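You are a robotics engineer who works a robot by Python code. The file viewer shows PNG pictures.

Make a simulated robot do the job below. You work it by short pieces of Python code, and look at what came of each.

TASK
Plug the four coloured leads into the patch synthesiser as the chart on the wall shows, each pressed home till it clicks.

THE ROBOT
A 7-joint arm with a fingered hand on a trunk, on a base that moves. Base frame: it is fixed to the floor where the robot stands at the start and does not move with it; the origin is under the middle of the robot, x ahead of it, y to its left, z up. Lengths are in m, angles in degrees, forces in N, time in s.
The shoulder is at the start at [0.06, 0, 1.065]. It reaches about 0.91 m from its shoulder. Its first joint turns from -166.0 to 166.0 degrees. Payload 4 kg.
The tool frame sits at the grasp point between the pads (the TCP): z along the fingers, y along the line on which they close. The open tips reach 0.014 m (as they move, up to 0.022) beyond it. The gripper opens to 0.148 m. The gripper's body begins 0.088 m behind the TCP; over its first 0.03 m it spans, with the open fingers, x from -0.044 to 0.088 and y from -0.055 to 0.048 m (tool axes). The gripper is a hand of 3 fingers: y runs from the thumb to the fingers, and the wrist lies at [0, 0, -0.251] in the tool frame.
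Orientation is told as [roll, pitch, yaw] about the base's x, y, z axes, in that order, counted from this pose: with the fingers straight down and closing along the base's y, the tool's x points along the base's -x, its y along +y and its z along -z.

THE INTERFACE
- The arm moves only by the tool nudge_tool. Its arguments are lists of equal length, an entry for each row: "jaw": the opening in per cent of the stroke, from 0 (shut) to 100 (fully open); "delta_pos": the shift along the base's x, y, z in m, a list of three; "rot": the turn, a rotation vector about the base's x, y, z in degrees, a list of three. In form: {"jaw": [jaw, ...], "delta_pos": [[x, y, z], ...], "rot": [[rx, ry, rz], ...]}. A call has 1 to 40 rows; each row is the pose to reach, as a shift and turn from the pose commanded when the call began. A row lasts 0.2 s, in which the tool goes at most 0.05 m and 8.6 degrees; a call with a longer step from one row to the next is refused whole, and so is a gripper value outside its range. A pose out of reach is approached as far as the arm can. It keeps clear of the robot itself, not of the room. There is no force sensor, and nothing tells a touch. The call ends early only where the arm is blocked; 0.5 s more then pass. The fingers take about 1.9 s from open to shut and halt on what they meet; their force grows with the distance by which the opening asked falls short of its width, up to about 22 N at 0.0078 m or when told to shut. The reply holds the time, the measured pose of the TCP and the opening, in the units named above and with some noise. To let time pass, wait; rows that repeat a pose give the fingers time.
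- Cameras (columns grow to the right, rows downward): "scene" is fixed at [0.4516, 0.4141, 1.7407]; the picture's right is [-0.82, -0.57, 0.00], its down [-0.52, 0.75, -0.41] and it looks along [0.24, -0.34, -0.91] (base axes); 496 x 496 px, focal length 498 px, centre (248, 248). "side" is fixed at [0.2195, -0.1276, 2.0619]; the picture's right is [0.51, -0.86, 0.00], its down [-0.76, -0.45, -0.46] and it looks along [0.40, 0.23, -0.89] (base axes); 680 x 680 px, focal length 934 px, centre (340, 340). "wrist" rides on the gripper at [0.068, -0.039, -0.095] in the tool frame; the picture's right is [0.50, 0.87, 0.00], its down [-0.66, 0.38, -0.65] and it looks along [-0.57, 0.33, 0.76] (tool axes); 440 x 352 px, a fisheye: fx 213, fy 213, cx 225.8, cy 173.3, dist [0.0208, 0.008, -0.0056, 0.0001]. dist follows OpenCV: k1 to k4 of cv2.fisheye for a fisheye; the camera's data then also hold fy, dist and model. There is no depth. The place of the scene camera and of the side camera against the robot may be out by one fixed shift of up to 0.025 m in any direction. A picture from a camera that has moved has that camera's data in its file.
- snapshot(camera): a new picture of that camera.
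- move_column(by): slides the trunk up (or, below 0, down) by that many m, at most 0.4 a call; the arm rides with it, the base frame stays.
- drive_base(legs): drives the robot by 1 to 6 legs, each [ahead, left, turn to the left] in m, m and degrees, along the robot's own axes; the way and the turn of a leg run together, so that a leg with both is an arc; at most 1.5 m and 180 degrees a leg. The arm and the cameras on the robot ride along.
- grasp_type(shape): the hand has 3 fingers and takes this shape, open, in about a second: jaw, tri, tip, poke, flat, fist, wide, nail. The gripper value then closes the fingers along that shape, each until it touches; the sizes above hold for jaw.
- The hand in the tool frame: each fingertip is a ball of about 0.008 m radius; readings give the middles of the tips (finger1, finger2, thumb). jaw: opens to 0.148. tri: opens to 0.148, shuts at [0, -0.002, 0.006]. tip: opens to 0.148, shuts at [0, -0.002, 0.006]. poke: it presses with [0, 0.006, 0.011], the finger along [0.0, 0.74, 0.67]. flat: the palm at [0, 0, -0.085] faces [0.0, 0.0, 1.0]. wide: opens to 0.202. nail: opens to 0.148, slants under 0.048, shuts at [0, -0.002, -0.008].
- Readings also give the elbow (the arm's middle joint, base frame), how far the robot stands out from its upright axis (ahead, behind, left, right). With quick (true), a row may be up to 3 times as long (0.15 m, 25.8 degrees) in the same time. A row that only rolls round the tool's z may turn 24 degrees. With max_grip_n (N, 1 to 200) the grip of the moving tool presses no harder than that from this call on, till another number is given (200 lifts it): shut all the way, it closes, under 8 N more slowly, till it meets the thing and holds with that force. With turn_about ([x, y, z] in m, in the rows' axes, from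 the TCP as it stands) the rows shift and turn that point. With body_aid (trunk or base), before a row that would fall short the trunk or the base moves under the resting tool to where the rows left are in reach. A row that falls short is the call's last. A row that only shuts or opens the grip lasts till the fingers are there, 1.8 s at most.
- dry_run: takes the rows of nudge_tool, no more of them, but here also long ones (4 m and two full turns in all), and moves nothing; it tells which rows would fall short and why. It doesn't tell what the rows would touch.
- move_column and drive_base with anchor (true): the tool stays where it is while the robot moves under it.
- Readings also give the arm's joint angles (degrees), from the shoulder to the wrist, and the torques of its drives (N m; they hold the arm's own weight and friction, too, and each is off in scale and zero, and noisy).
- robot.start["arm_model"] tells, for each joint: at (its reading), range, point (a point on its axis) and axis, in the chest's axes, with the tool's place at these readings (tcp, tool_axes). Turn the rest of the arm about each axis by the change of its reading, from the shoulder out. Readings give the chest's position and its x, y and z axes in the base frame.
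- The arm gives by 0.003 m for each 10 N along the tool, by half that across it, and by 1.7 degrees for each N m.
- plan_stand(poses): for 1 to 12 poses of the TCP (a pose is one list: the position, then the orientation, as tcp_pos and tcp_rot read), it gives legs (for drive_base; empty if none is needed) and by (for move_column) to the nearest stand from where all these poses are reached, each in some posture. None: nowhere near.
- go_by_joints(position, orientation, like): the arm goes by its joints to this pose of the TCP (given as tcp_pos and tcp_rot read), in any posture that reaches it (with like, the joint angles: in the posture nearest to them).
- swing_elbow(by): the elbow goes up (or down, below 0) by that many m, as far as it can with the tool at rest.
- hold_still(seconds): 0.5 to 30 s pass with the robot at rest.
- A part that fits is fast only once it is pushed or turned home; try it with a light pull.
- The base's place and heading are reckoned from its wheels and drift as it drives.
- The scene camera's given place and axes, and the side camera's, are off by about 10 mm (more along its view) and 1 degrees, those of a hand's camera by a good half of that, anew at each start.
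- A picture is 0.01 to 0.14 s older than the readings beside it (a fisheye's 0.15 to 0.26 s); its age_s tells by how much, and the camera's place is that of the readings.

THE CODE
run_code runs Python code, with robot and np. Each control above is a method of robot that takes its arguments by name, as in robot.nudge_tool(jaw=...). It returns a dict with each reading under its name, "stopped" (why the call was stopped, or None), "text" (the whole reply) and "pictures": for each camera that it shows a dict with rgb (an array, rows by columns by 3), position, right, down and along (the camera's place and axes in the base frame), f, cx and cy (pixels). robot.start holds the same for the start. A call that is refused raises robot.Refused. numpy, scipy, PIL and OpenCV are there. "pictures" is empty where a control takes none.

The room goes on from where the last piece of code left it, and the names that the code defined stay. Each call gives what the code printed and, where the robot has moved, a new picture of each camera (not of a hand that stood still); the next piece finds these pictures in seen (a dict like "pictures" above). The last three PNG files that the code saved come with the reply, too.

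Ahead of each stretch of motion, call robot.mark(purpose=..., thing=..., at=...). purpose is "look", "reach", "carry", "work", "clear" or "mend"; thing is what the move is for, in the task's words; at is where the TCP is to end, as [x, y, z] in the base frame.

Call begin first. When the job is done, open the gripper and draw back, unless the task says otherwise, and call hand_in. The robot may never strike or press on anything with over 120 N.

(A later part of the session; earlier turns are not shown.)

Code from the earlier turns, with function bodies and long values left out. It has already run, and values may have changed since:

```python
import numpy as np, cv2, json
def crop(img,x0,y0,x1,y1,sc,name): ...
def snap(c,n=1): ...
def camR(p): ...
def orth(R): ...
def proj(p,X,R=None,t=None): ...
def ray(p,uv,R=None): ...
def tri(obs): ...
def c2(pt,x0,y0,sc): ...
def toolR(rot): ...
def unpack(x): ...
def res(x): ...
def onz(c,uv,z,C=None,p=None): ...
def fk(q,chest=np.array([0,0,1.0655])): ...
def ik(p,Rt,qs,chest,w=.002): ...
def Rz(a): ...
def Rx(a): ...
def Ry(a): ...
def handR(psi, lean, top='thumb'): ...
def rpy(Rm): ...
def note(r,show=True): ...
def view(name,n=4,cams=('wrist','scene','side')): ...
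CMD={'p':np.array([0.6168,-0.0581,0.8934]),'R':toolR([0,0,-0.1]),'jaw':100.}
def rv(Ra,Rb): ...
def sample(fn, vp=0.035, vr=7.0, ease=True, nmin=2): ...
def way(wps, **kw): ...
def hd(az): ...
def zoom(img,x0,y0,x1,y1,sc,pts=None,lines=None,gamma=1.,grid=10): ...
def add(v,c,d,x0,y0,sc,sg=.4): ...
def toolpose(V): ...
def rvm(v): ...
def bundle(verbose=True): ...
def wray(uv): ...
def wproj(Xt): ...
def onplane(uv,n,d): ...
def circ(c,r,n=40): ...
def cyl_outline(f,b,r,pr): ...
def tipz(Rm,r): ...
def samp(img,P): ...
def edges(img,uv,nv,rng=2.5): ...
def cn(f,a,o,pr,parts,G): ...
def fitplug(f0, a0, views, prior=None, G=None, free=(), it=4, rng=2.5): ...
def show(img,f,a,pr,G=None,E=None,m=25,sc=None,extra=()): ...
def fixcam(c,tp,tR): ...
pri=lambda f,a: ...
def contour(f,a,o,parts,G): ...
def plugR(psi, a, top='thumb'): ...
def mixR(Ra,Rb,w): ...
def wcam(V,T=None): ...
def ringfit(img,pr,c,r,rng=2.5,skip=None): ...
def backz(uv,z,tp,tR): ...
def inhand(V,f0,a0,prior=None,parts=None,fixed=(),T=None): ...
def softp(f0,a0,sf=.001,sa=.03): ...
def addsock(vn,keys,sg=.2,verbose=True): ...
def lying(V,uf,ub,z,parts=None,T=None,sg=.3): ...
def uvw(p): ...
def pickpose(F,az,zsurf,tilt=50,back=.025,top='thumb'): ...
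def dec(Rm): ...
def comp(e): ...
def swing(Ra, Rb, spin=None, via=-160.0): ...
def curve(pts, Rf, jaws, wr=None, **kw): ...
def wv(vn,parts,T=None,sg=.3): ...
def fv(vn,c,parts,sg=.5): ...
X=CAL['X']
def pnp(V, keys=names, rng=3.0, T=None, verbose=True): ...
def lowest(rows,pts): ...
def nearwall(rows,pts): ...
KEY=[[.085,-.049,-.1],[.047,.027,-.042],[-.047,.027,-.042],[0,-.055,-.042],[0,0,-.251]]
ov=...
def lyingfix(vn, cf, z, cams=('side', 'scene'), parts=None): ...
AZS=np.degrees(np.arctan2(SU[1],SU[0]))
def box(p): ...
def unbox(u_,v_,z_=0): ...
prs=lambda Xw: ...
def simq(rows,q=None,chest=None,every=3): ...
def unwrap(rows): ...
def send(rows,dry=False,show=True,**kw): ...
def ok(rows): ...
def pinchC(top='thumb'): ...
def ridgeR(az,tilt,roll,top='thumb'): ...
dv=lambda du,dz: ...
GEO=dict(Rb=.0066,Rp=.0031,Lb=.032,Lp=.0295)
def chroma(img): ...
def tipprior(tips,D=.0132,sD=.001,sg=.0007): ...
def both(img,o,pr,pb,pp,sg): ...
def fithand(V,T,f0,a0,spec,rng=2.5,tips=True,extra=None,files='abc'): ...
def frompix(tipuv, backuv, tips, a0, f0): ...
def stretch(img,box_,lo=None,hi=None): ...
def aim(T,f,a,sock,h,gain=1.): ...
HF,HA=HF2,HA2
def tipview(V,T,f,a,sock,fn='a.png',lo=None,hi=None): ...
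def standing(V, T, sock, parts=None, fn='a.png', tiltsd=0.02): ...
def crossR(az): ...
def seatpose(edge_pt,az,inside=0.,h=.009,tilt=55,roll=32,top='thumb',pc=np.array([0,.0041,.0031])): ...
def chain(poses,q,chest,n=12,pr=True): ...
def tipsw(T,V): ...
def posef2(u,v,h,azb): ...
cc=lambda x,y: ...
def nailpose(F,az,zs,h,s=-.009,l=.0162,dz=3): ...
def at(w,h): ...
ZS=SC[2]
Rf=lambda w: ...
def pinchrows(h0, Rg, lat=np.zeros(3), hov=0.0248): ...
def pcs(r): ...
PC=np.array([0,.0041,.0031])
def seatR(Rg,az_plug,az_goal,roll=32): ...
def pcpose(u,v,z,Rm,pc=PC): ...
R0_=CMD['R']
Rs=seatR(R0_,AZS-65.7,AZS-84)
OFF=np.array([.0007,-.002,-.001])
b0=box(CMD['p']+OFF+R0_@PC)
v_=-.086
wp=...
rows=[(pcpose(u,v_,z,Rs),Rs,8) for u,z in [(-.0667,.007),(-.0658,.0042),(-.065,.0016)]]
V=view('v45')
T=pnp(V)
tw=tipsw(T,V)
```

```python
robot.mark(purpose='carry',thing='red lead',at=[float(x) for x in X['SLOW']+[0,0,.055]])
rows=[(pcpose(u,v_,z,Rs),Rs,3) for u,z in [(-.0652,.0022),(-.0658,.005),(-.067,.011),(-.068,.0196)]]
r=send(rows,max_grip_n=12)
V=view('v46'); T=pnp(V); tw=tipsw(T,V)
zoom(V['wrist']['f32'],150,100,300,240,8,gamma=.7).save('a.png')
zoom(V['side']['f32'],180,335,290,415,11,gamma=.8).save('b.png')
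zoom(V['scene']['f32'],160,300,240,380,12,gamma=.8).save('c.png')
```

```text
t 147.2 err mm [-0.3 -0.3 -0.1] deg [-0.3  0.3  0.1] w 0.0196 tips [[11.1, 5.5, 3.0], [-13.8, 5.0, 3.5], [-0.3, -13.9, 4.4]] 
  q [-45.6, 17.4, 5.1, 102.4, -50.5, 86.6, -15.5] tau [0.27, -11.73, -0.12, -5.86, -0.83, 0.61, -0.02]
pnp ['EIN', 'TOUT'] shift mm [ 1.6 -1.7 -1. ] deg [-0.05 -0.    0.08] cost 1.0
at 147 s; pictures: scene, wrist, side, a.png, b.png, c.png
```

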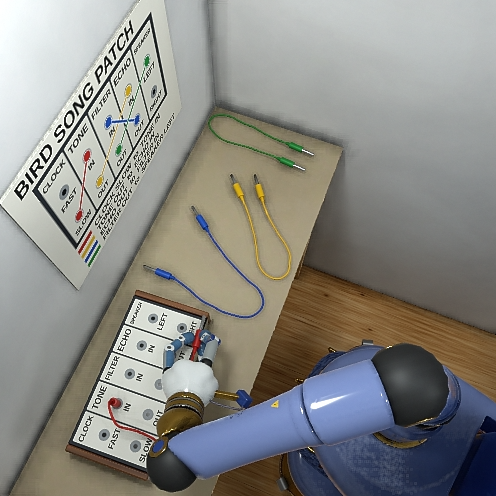

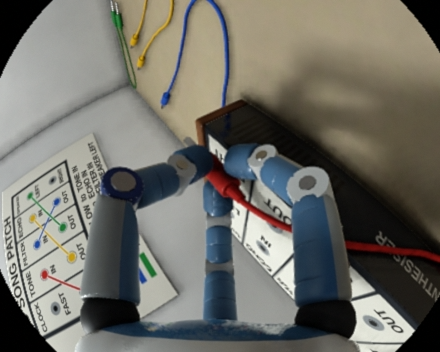

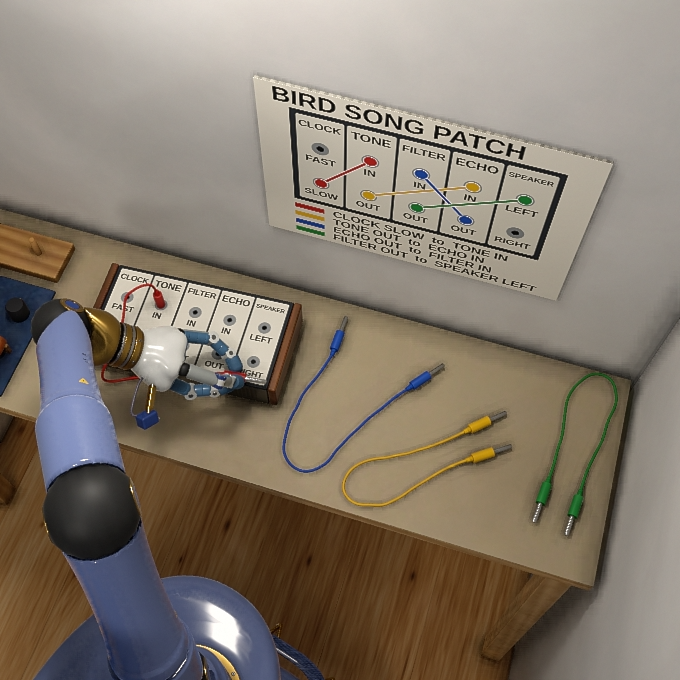

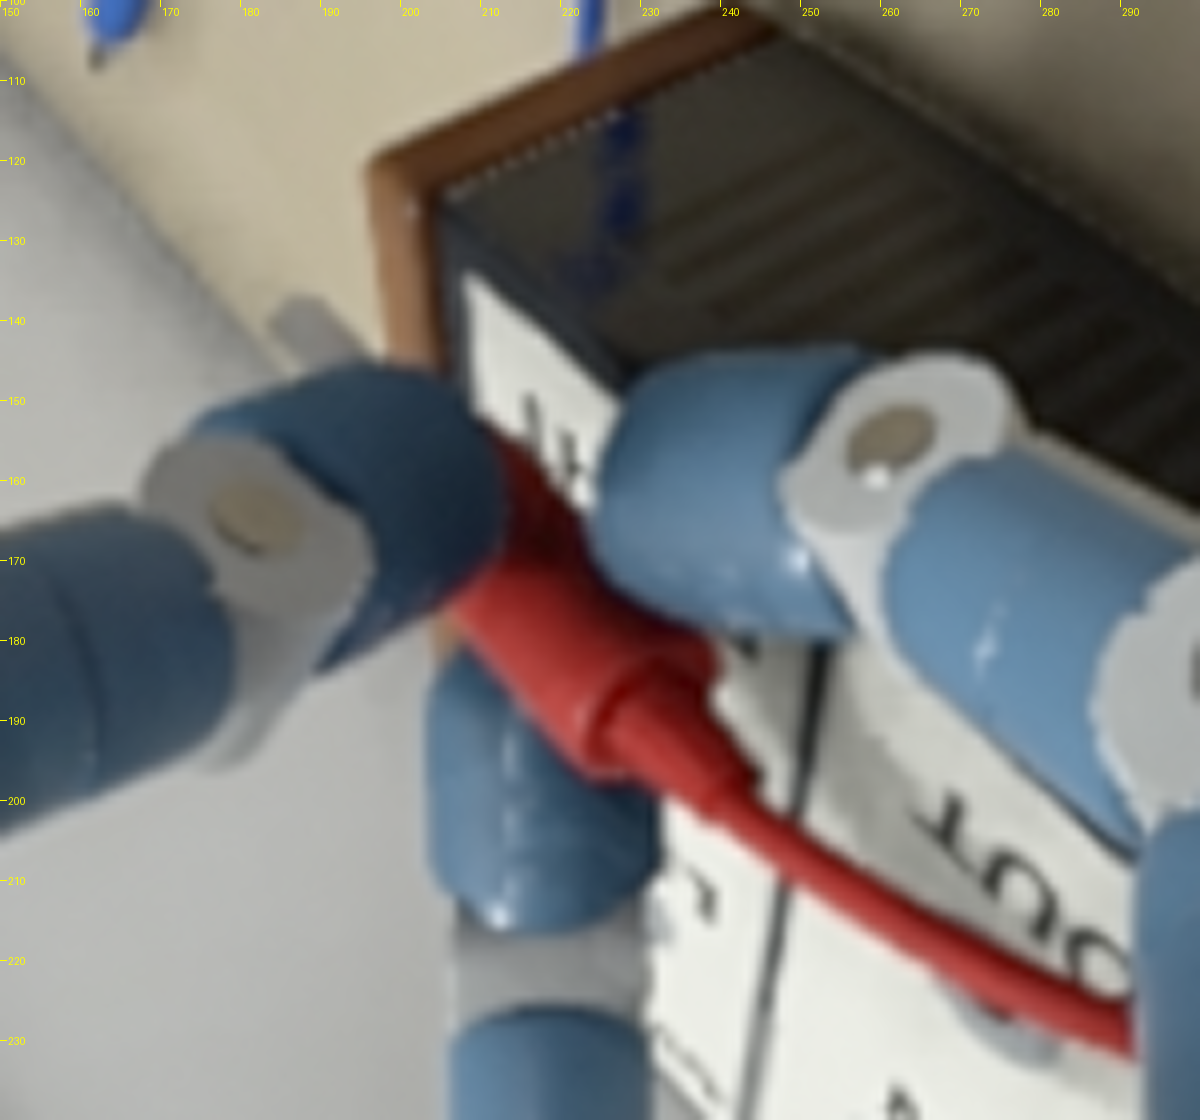

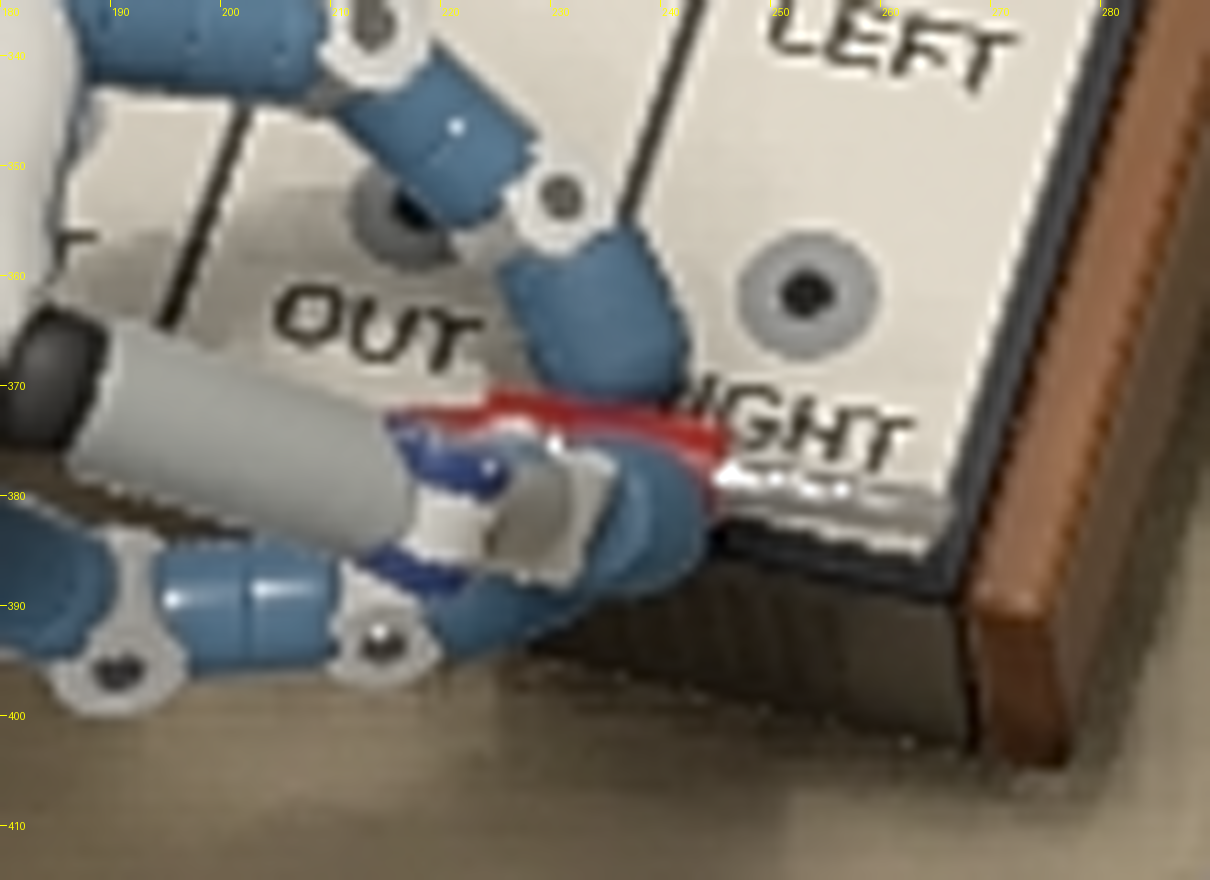

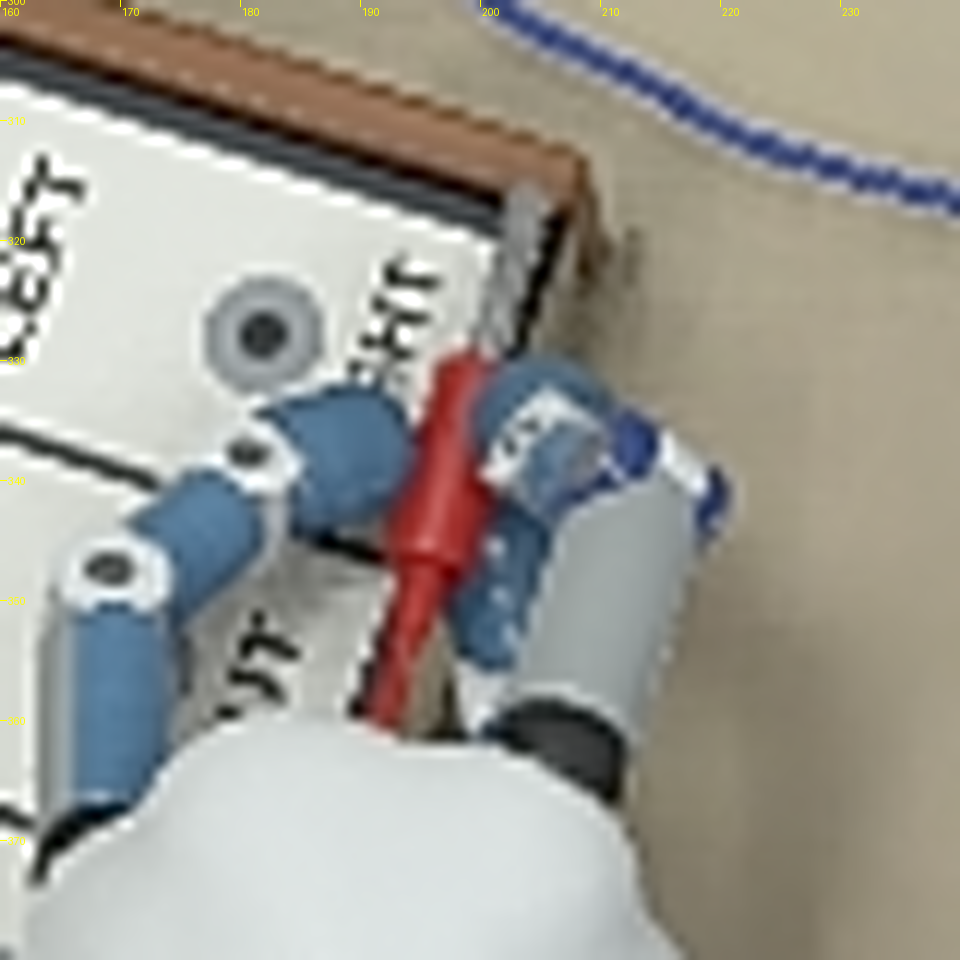

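```python
HF=np.array([-.002,-.007,.024])
f,a=frompix(np.array([186.5,139.3]),np.array([231.,189.]),V['r']['fingertips'],HA,HF); print(f,a,np.degrees(np.arccos(a[2])))
spec={'wrist':([('side','Rb',1,-.031,-.027,2),('side','Rb',-1,-.031,-.027,2),('back',[-110,-125,110,125])],[('side','Rp',1,.021,.026,2),('side','Rp',-1,.023,.026,2),('tip',)]),
      'scene':([('side','Rb',1,-.007,-.002,2),('side','Rb',-1,-.030,-.026,2),('side','Rb',1,-.030,-.026,2)],[('side','Rp',1,.012,.022,3),('side','Rp',-1,.012,.022,3)]),
      'side':(None,[('side','Rp',1,.012,.024,3),('side','Rp',-1,.012,.024,3)])}
f1_,a1_=fithand(V,T,f,a,spec,rng=2.)
```

```text
[-0.0064 -0.0091  0.02  ] [-0.2243 -0.5003  0.8363] 33.248462955262994
f [-0.0058 -0.0093  0.0194] a [-0.2163 -0.5001  0.8385] theta 33.0 tip [-0.0122 -0.024   0.0442] cost 19.4 tip dist [0.0126 0.013  0.0121] axial [-0.0248 -0.0188 -0.0115]
at 147 s; pictures: a.png, b.png, c.png
```

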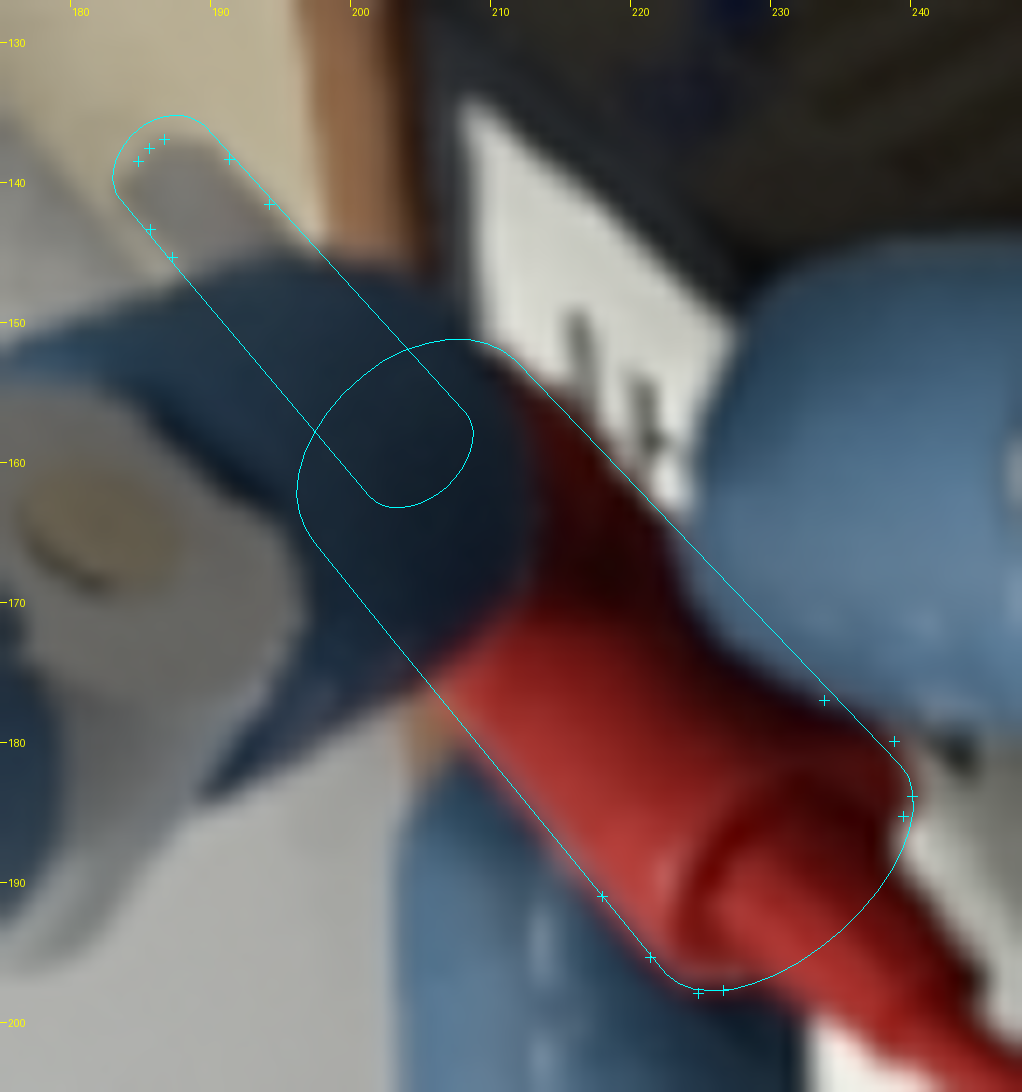

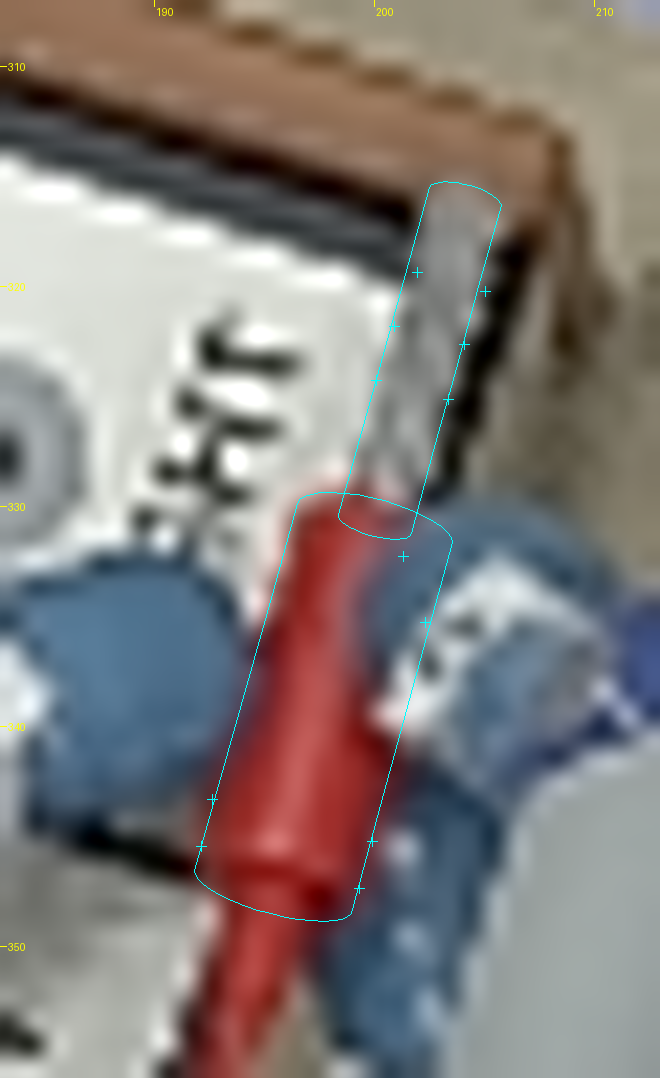

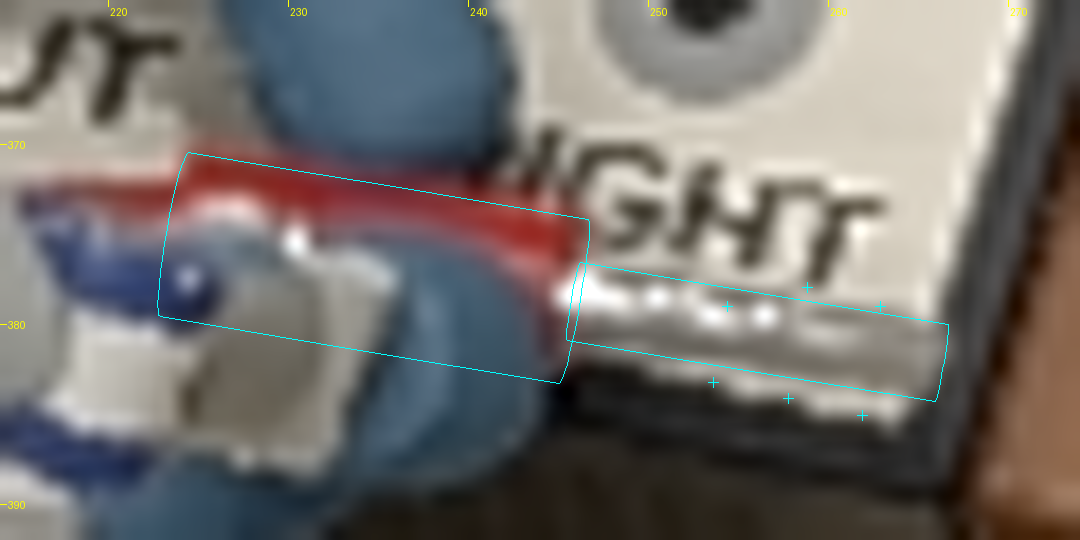

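```python
f,a=f1_,a1_
def uprows(f,a,sock,psi,h=.02,top='thumb',mids=None,Rf=None,wr=None,jaw=3,vp=.035):
    Ri=plugR(psi,a,top); tip=f+GEO['Lp']*a
    pe=X[sock]+[0,0,h]-Ri@tip-OFF
    Rf=Rf(Ri) if Rf else (lambda w,R0=CMD['R']:mixR(R0,Ri,w))
    rows=curve([m-OFF for m in mids]+[pe+[0,0,.022],pe],Rf,[jaw]*(len(mids)+2),wr=wr,vp=vp)
    return rows,Ri
def report(rows,f,a):
    tip=f+GEO['Lp']*a
    for i,(p,Rm,_) in enumerate(rows):
        if i%2==0 or i==len(rows)-1: print(i+1,'tip',(box(p+OFF+Rm@tip)*1000).round(0),'lean',dec(Rm).round(0),'wrist',(box(p+Rm@np.array([0,0,-.251]))*1000).round(0))
    print('lowest',[round(x-ZS,3) for x in lowest(rows,KEY)],'wall',nearwall(rows,KEY))
rows,Ri=uprows(f,a,'SLOW',-100,h=.02,mids=[unbox(-.072,-.07,.06),unbox(-.07,.02,.10)],wr=[.12,.6,.97,1])
report(rows,f,a); simq(rows); print(ok(rows))
```

```text
1 tip [ -64. -133.   26.] lean [ 121.   51. -130.] wrist [-120.  107.  194.]
3 tip [ -66. -111.   48.] lean [ 123.   39. -133.] wrist [-118.   91.  262.]
5 tip [-68. -79.  56.] lean [ 128.   26. -139.] wrist [-116.   70.  311.]
7 tip [-69. -41.  59.] lean [ 142.   14. -153.] wrist [-110.   46.  341.]
9 tip [-63.   1.  55.] lean [-151.    7.  139.] wrist [-98.  22. 350.]
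11 tip [-46.  53.  50.] lean [-94.  16.  82.] wrist [-74.   7. 342.]
13 tip [-30. 101.  44.] lean [-82.  28.  69.] wrist [-51. -10. 318.]
15 tip [-29. 108.  20.] lean [-80.  33.  67.] wrist [-48. -27. 283.]
lowest [np.float64(0.085), np.float64(0.022), np.float64(0.069), np.float64(0.081), np.float64(0.194)] wall [np.float64(-0.279), np.float64(-0.21), np.float64(-0.125), np.float64(-0.204), np.float64(-0.187)]
1 [-45.  16.   5. 101. -49.  87. -17.] 0.0
4 [-41.  11.   6.  91. -33.  86. -29.] 0.0
7 [-36.   9.   6.  84. -15.  85. -36.] 0.0
10 [-31.  11.   6.  80.   4.  80. -41.] 0.0
13 [-25.  16.   8.  79.  24.  74. -48.] 0.0
15 [-23.  16.   9.  85.  30.  69. -54.] 0.0
every row is in reach
True
at 147 s; pictures: scene, wrist, side
```

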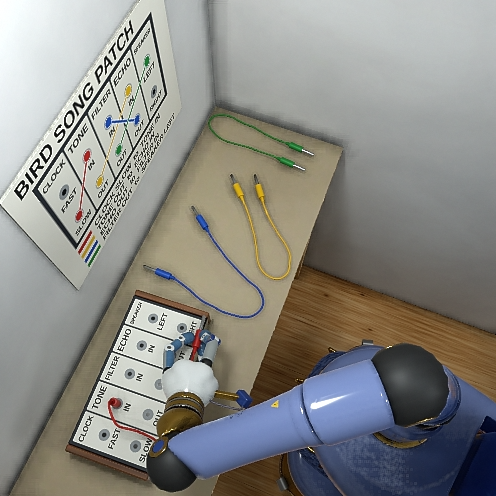

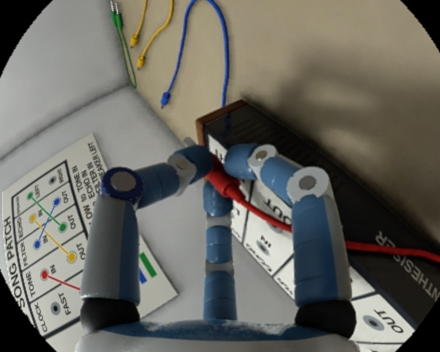

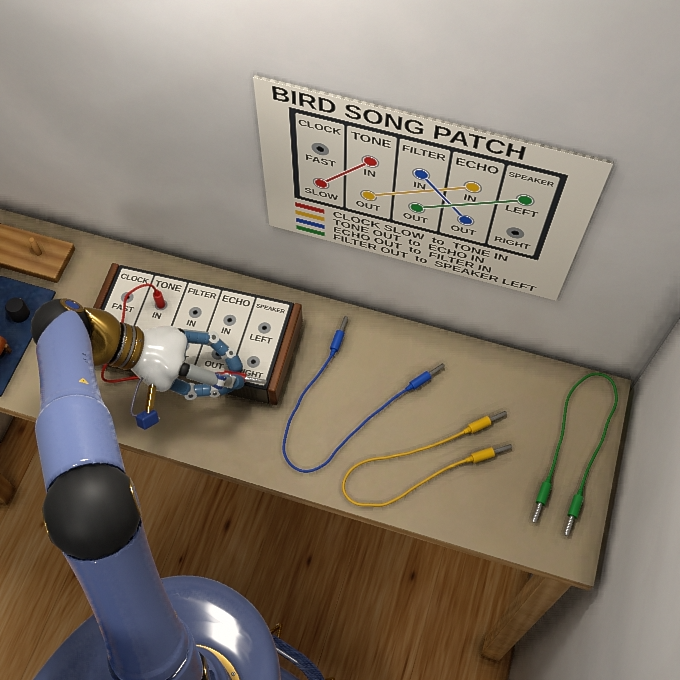

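```python
rows,Ri=uprows(f,a,'SLOW',-112,h=.016,mids=[unbox(-.072,-.07,.06),unbox(-.07,.02,.10)],wr=[.12,.6,.97,1])
r=send(rows)
V=view('v47'); T=pnp(V)
ov(V,f,a).save('a.png')
zoom(V['side']['f32'],50,230,230,420,6,gamma=.8).save('b.png')
zoom(V['scene']['f32'],50,350,230,496,6,gamma=.8).save('c.png')
```

```text
t 150.7 err mm [-0.7 -0.1  0.2] deg [-0.   0.  -0.3] w 0.0194 tips [[11.0, 6.5, 4.0], [-13.9, 4.0, 4.0], [-0.3, -13.9, 4.4]] 
  q [-24.7, 10.8, 8.0, 92.6, 29.3, 60.0, -43.0] tau [-0.01, -11.85, 0.32, -6.72, 0.4, -0.19, 0.09]
pnp ['EIN', 'LEFT', 'SLOW', 'TOUT', 'FOUT', 'EOUT'] shift mm [ 1.2 -3.2  0.3] deg [ 0.04  0.05 -0.01] cost 0.7
at 151 s; pictures: scene, wrist, side, a.png, b.png, c.png
```

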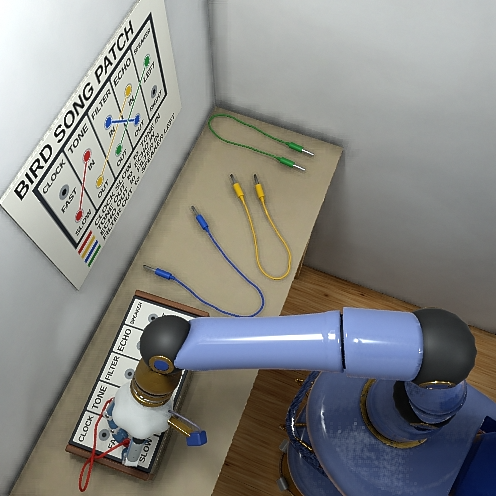

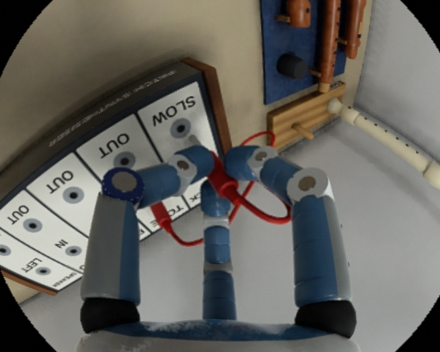

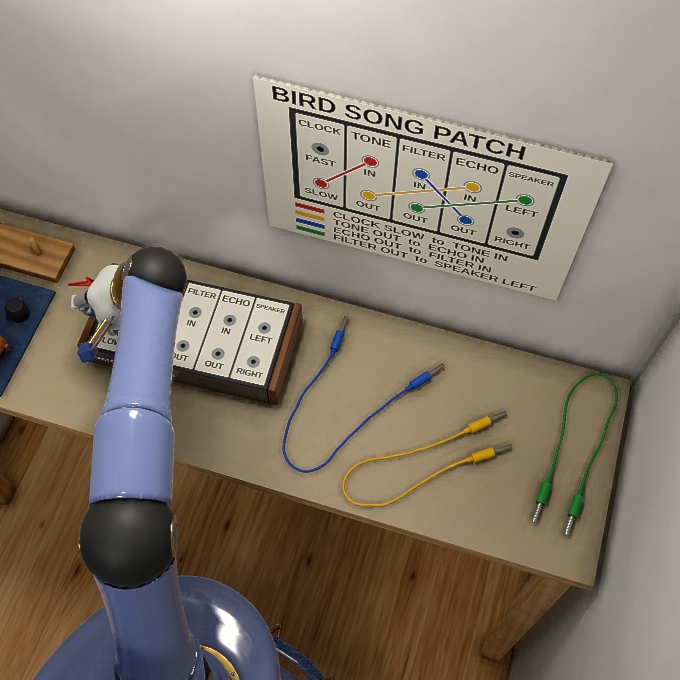

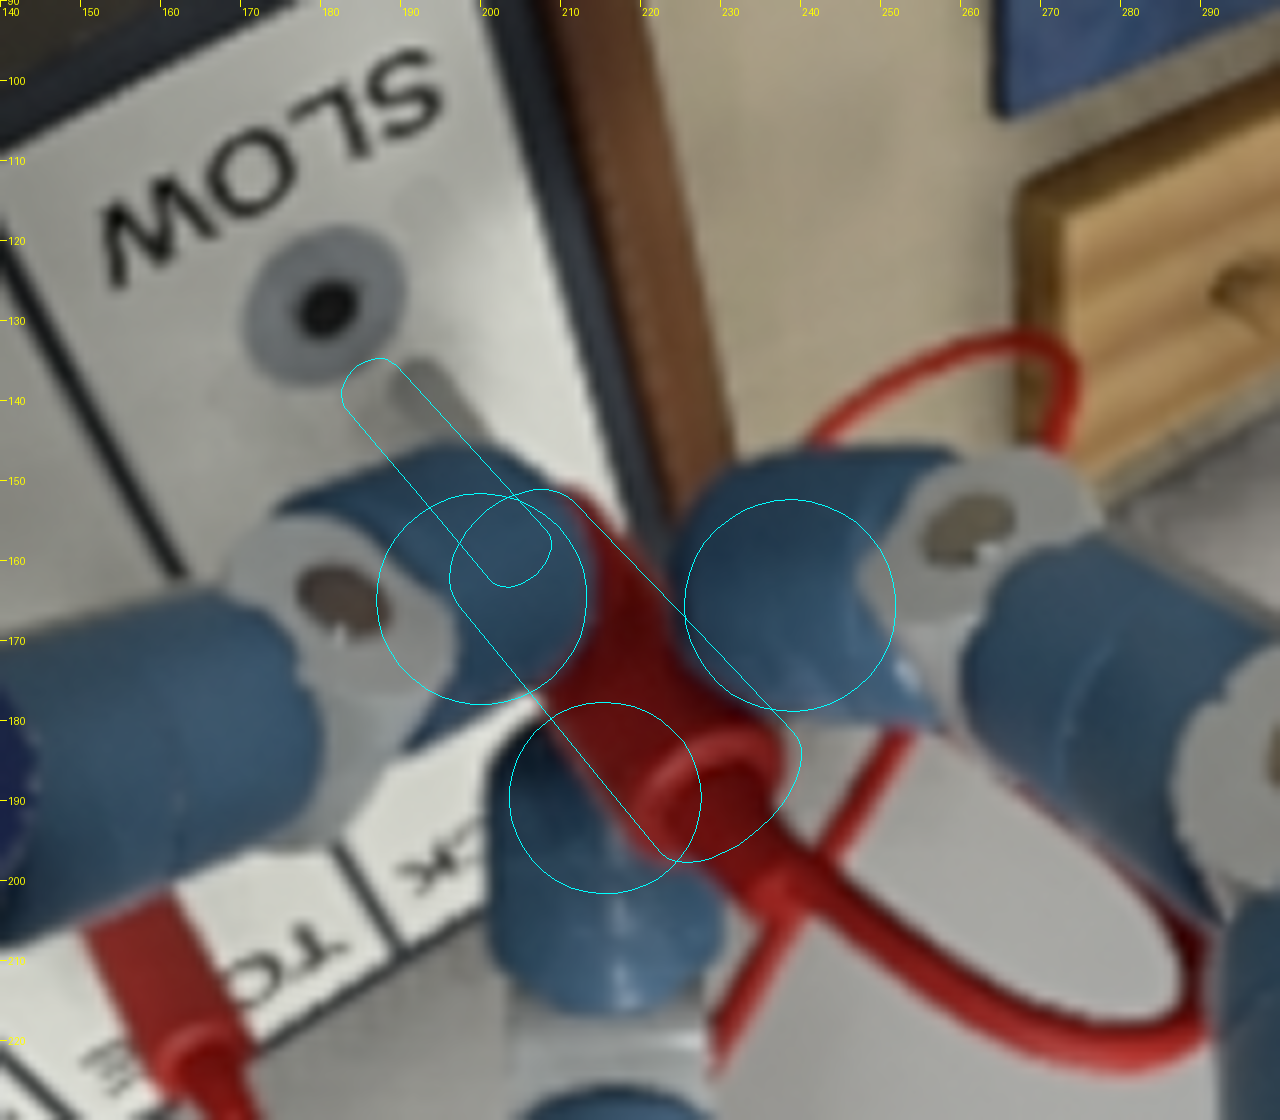

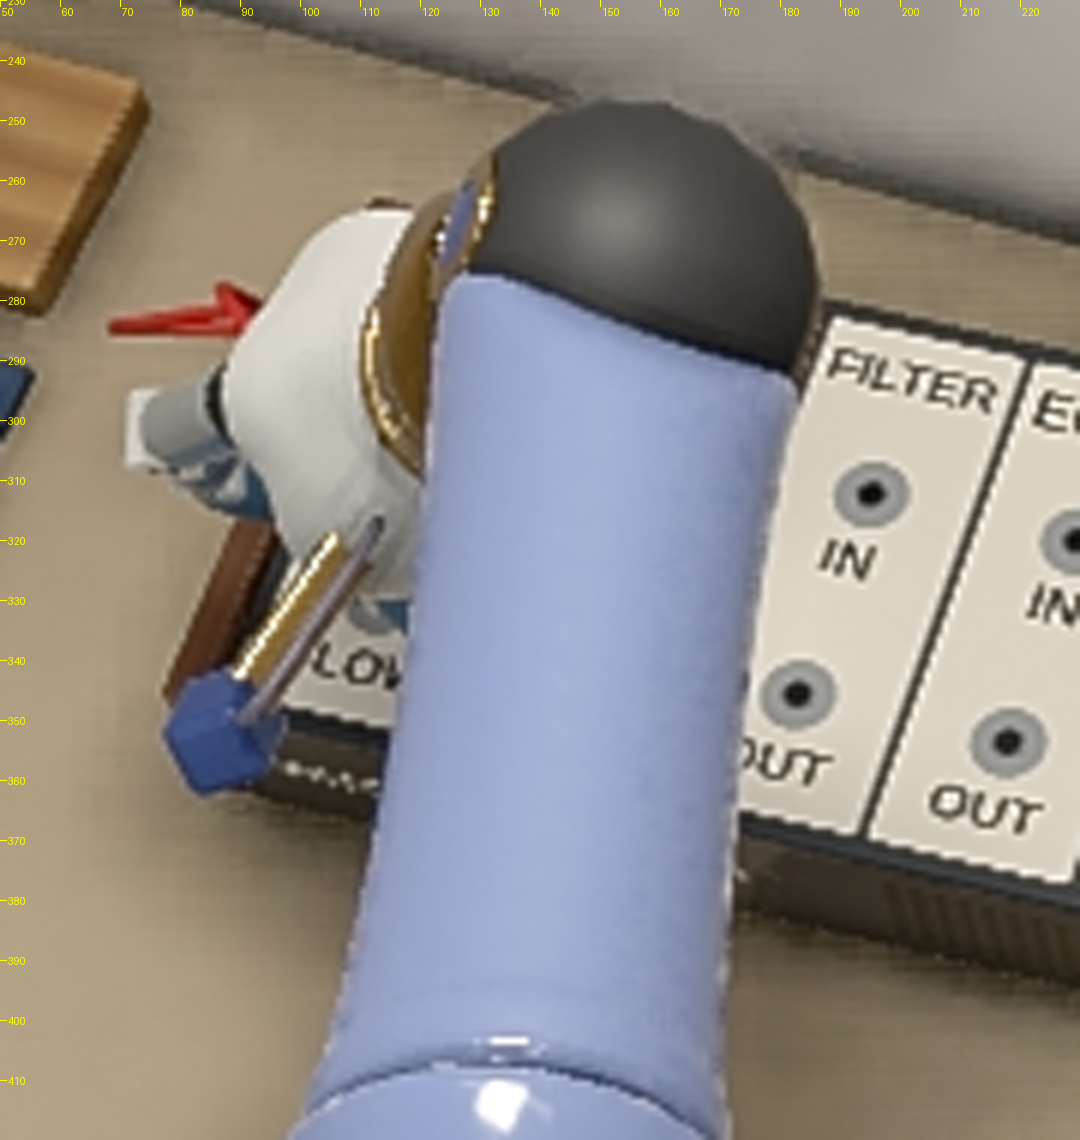

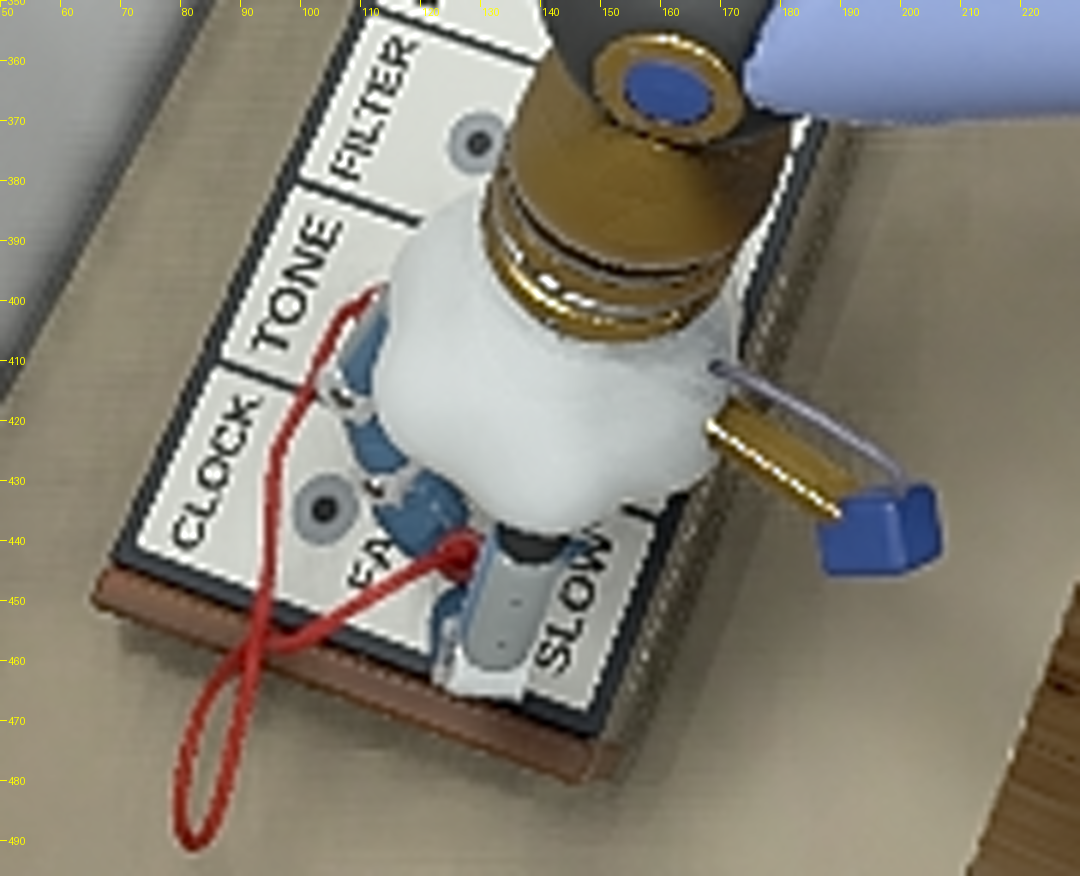

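```python
f,a=frompix(np.array([192.3,137.3]),np.array([228.7,189.5]),V['r']['fingertips'],a,f); print(f,a,np.degrees(np.arccos(a[2])))
spec={'wrist':([('side','Rb',1,-.005,-.001,2),('side','Rb',-1,-.031,-.02,4),('side','Rb',1,-.032,-.030,1),('back',[-110,-125,110,125])],[('side','Rp',1,.018,.026,3),('side','Rp',-1,.021,.026,3),('tip',)])}
f,a=fithand(V,T,f,a,spec,rng=2.)
tipview(V,T,f,a,'SLOW','b.png')
```

```text
[-0.0052 -0.0079  0.0209] [-0.1831 -0.4197  0.889 ] 27.2512226840985
f [-0.0053 -0.0084  0.0208] a [-0.1744 -0.4346  0.8836] theta 27.9 tip [-0.0105 -0.0212  0.0469] cost 6.5 tip dist [0.0137 0.0126 0.0125] axial [-0.0242 -0.0187 -0.013 ]
tip vs socket mm [ 0.4  2.  16.2] axis [-0.006  0.089 -0.996]
at 151 s; pictures: a.png, b.png
```

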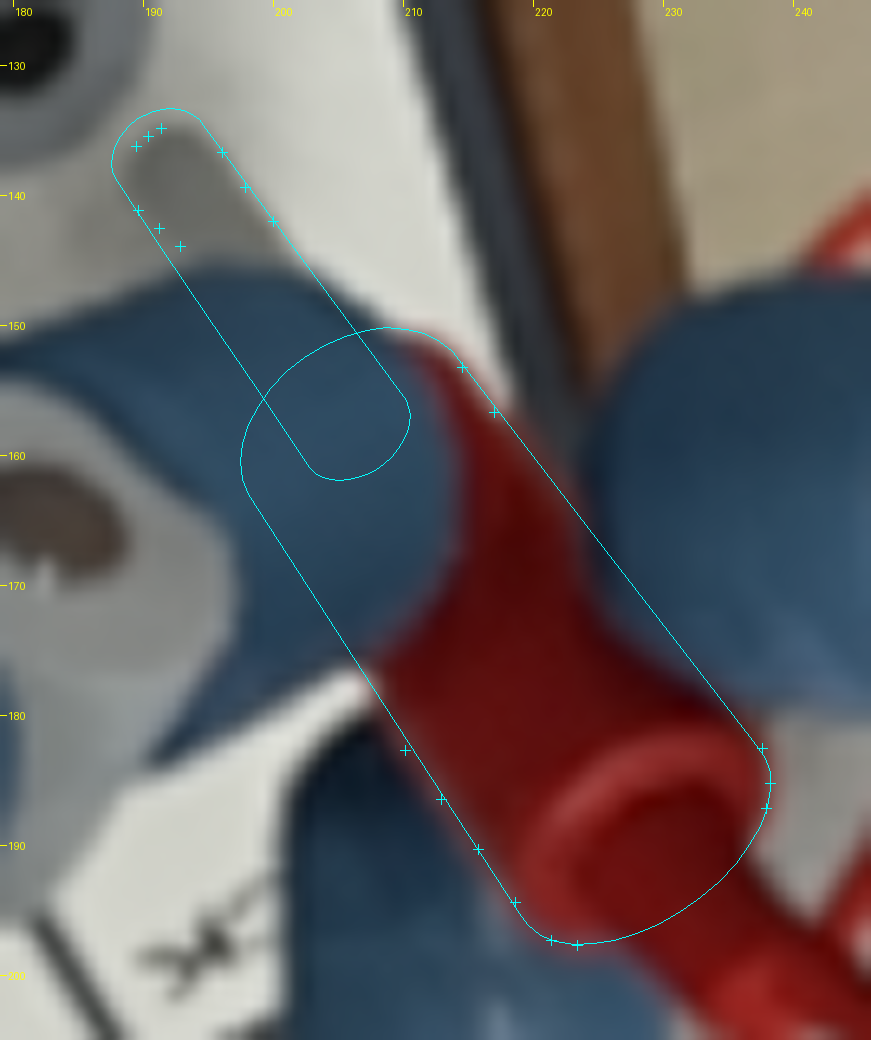

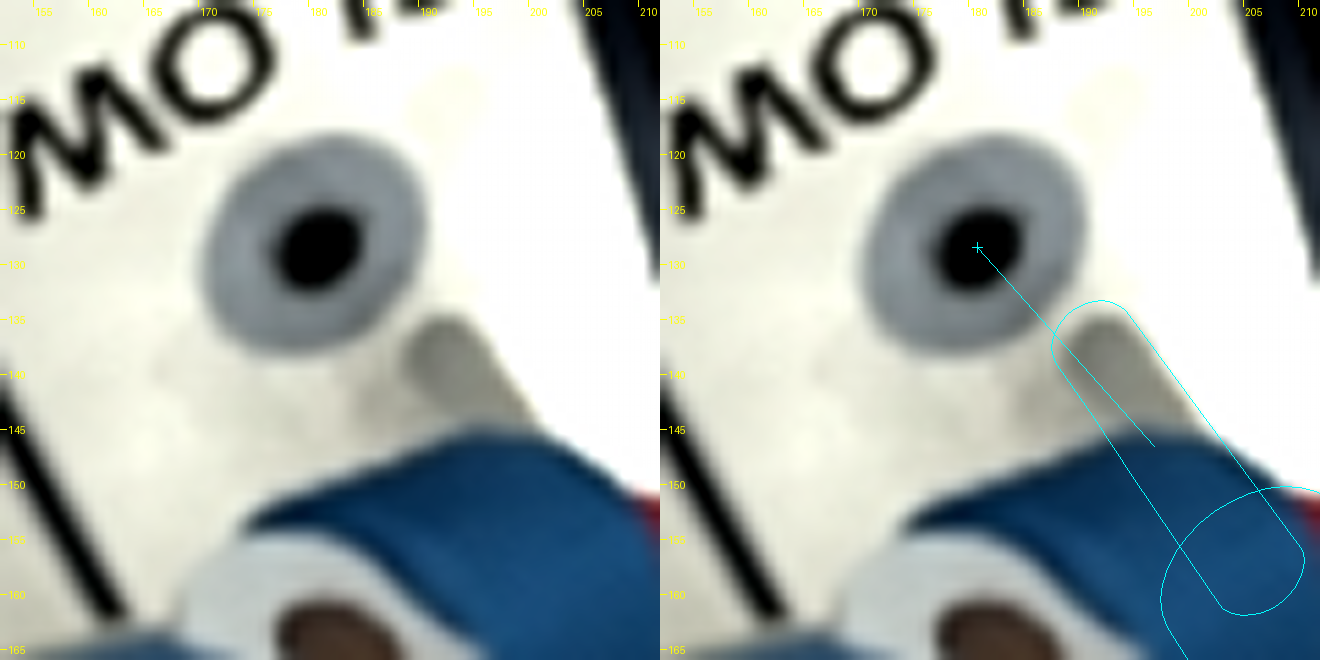

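```python
def goaim(T,f,a,sock,h=.003,n=3,jaw=3):
    p1,R1=aim(T,f,a,sock,h); p0,R0=CMD['p'].copy(),CMD['R']; tip=f+GEO['Lp']*a
    t0,t1=p0+R0@tip,p1+R1@tip; rows=[]
    for w,wz in ([(.5,.25),(.9,.7),(1,1)] if n==3 else [(.8,.5),(1,1)]):
        Rm=mixR(R0,R1,w); t=t0+(t1-t0)*np.array([w,w,wz]); rows.append((t-Rm@tip,Rm,jaw))
    return send(rows)
r=goaim(T,f,a,'SLOW',.003)
V=view('v48'); T=pnp(V)
f,a=fithand(V,T,f,a,spec,rng=2.,files='cde')
tipview(V,T,f,a,'SLOW','b.png')
```

```text
t 151.8 err mm [ 0.8 -1.2 -2.4] deg [ 0.2 -0.  -0.2] w 0.0191 tips [[11.0, 6.5, 4.0], [-13.5, 2.5, 4.2], [0.0, -12.4, 3.3]] 
  q [-27.5, 12.8, 7.9, 90.4, 22.8, 60.7, -38.0] tau [0.13, -11.52, 0.55, -6.52, 0.47, -0.35, 0.01]
pnp ['EIN', 'LEFT', 'SLOW', 'TOUT', 'FOUT', 'EOUT'] shift mm [ 2.3 -2.6  1.3] deg [ 0.04  0.05 -0.1 ] cost 2.9
f [-0.0048 -0.0077  0.0218] a [-0.1896 -0.4263  0.8845] theta 27.8 tip [-0.0104 -0.0203  0.0479] cost 7.8 tip dist [0.0124 0.0125 0.0124] axial [-0.0248 -0.0182 -0.0153]
tip vs socket mm [1.1 1.6 1.5] axis [ 0.017  0.002 -1.   ]
at 152 s; pictures: scene, wrist, side, c.png, b.png
```

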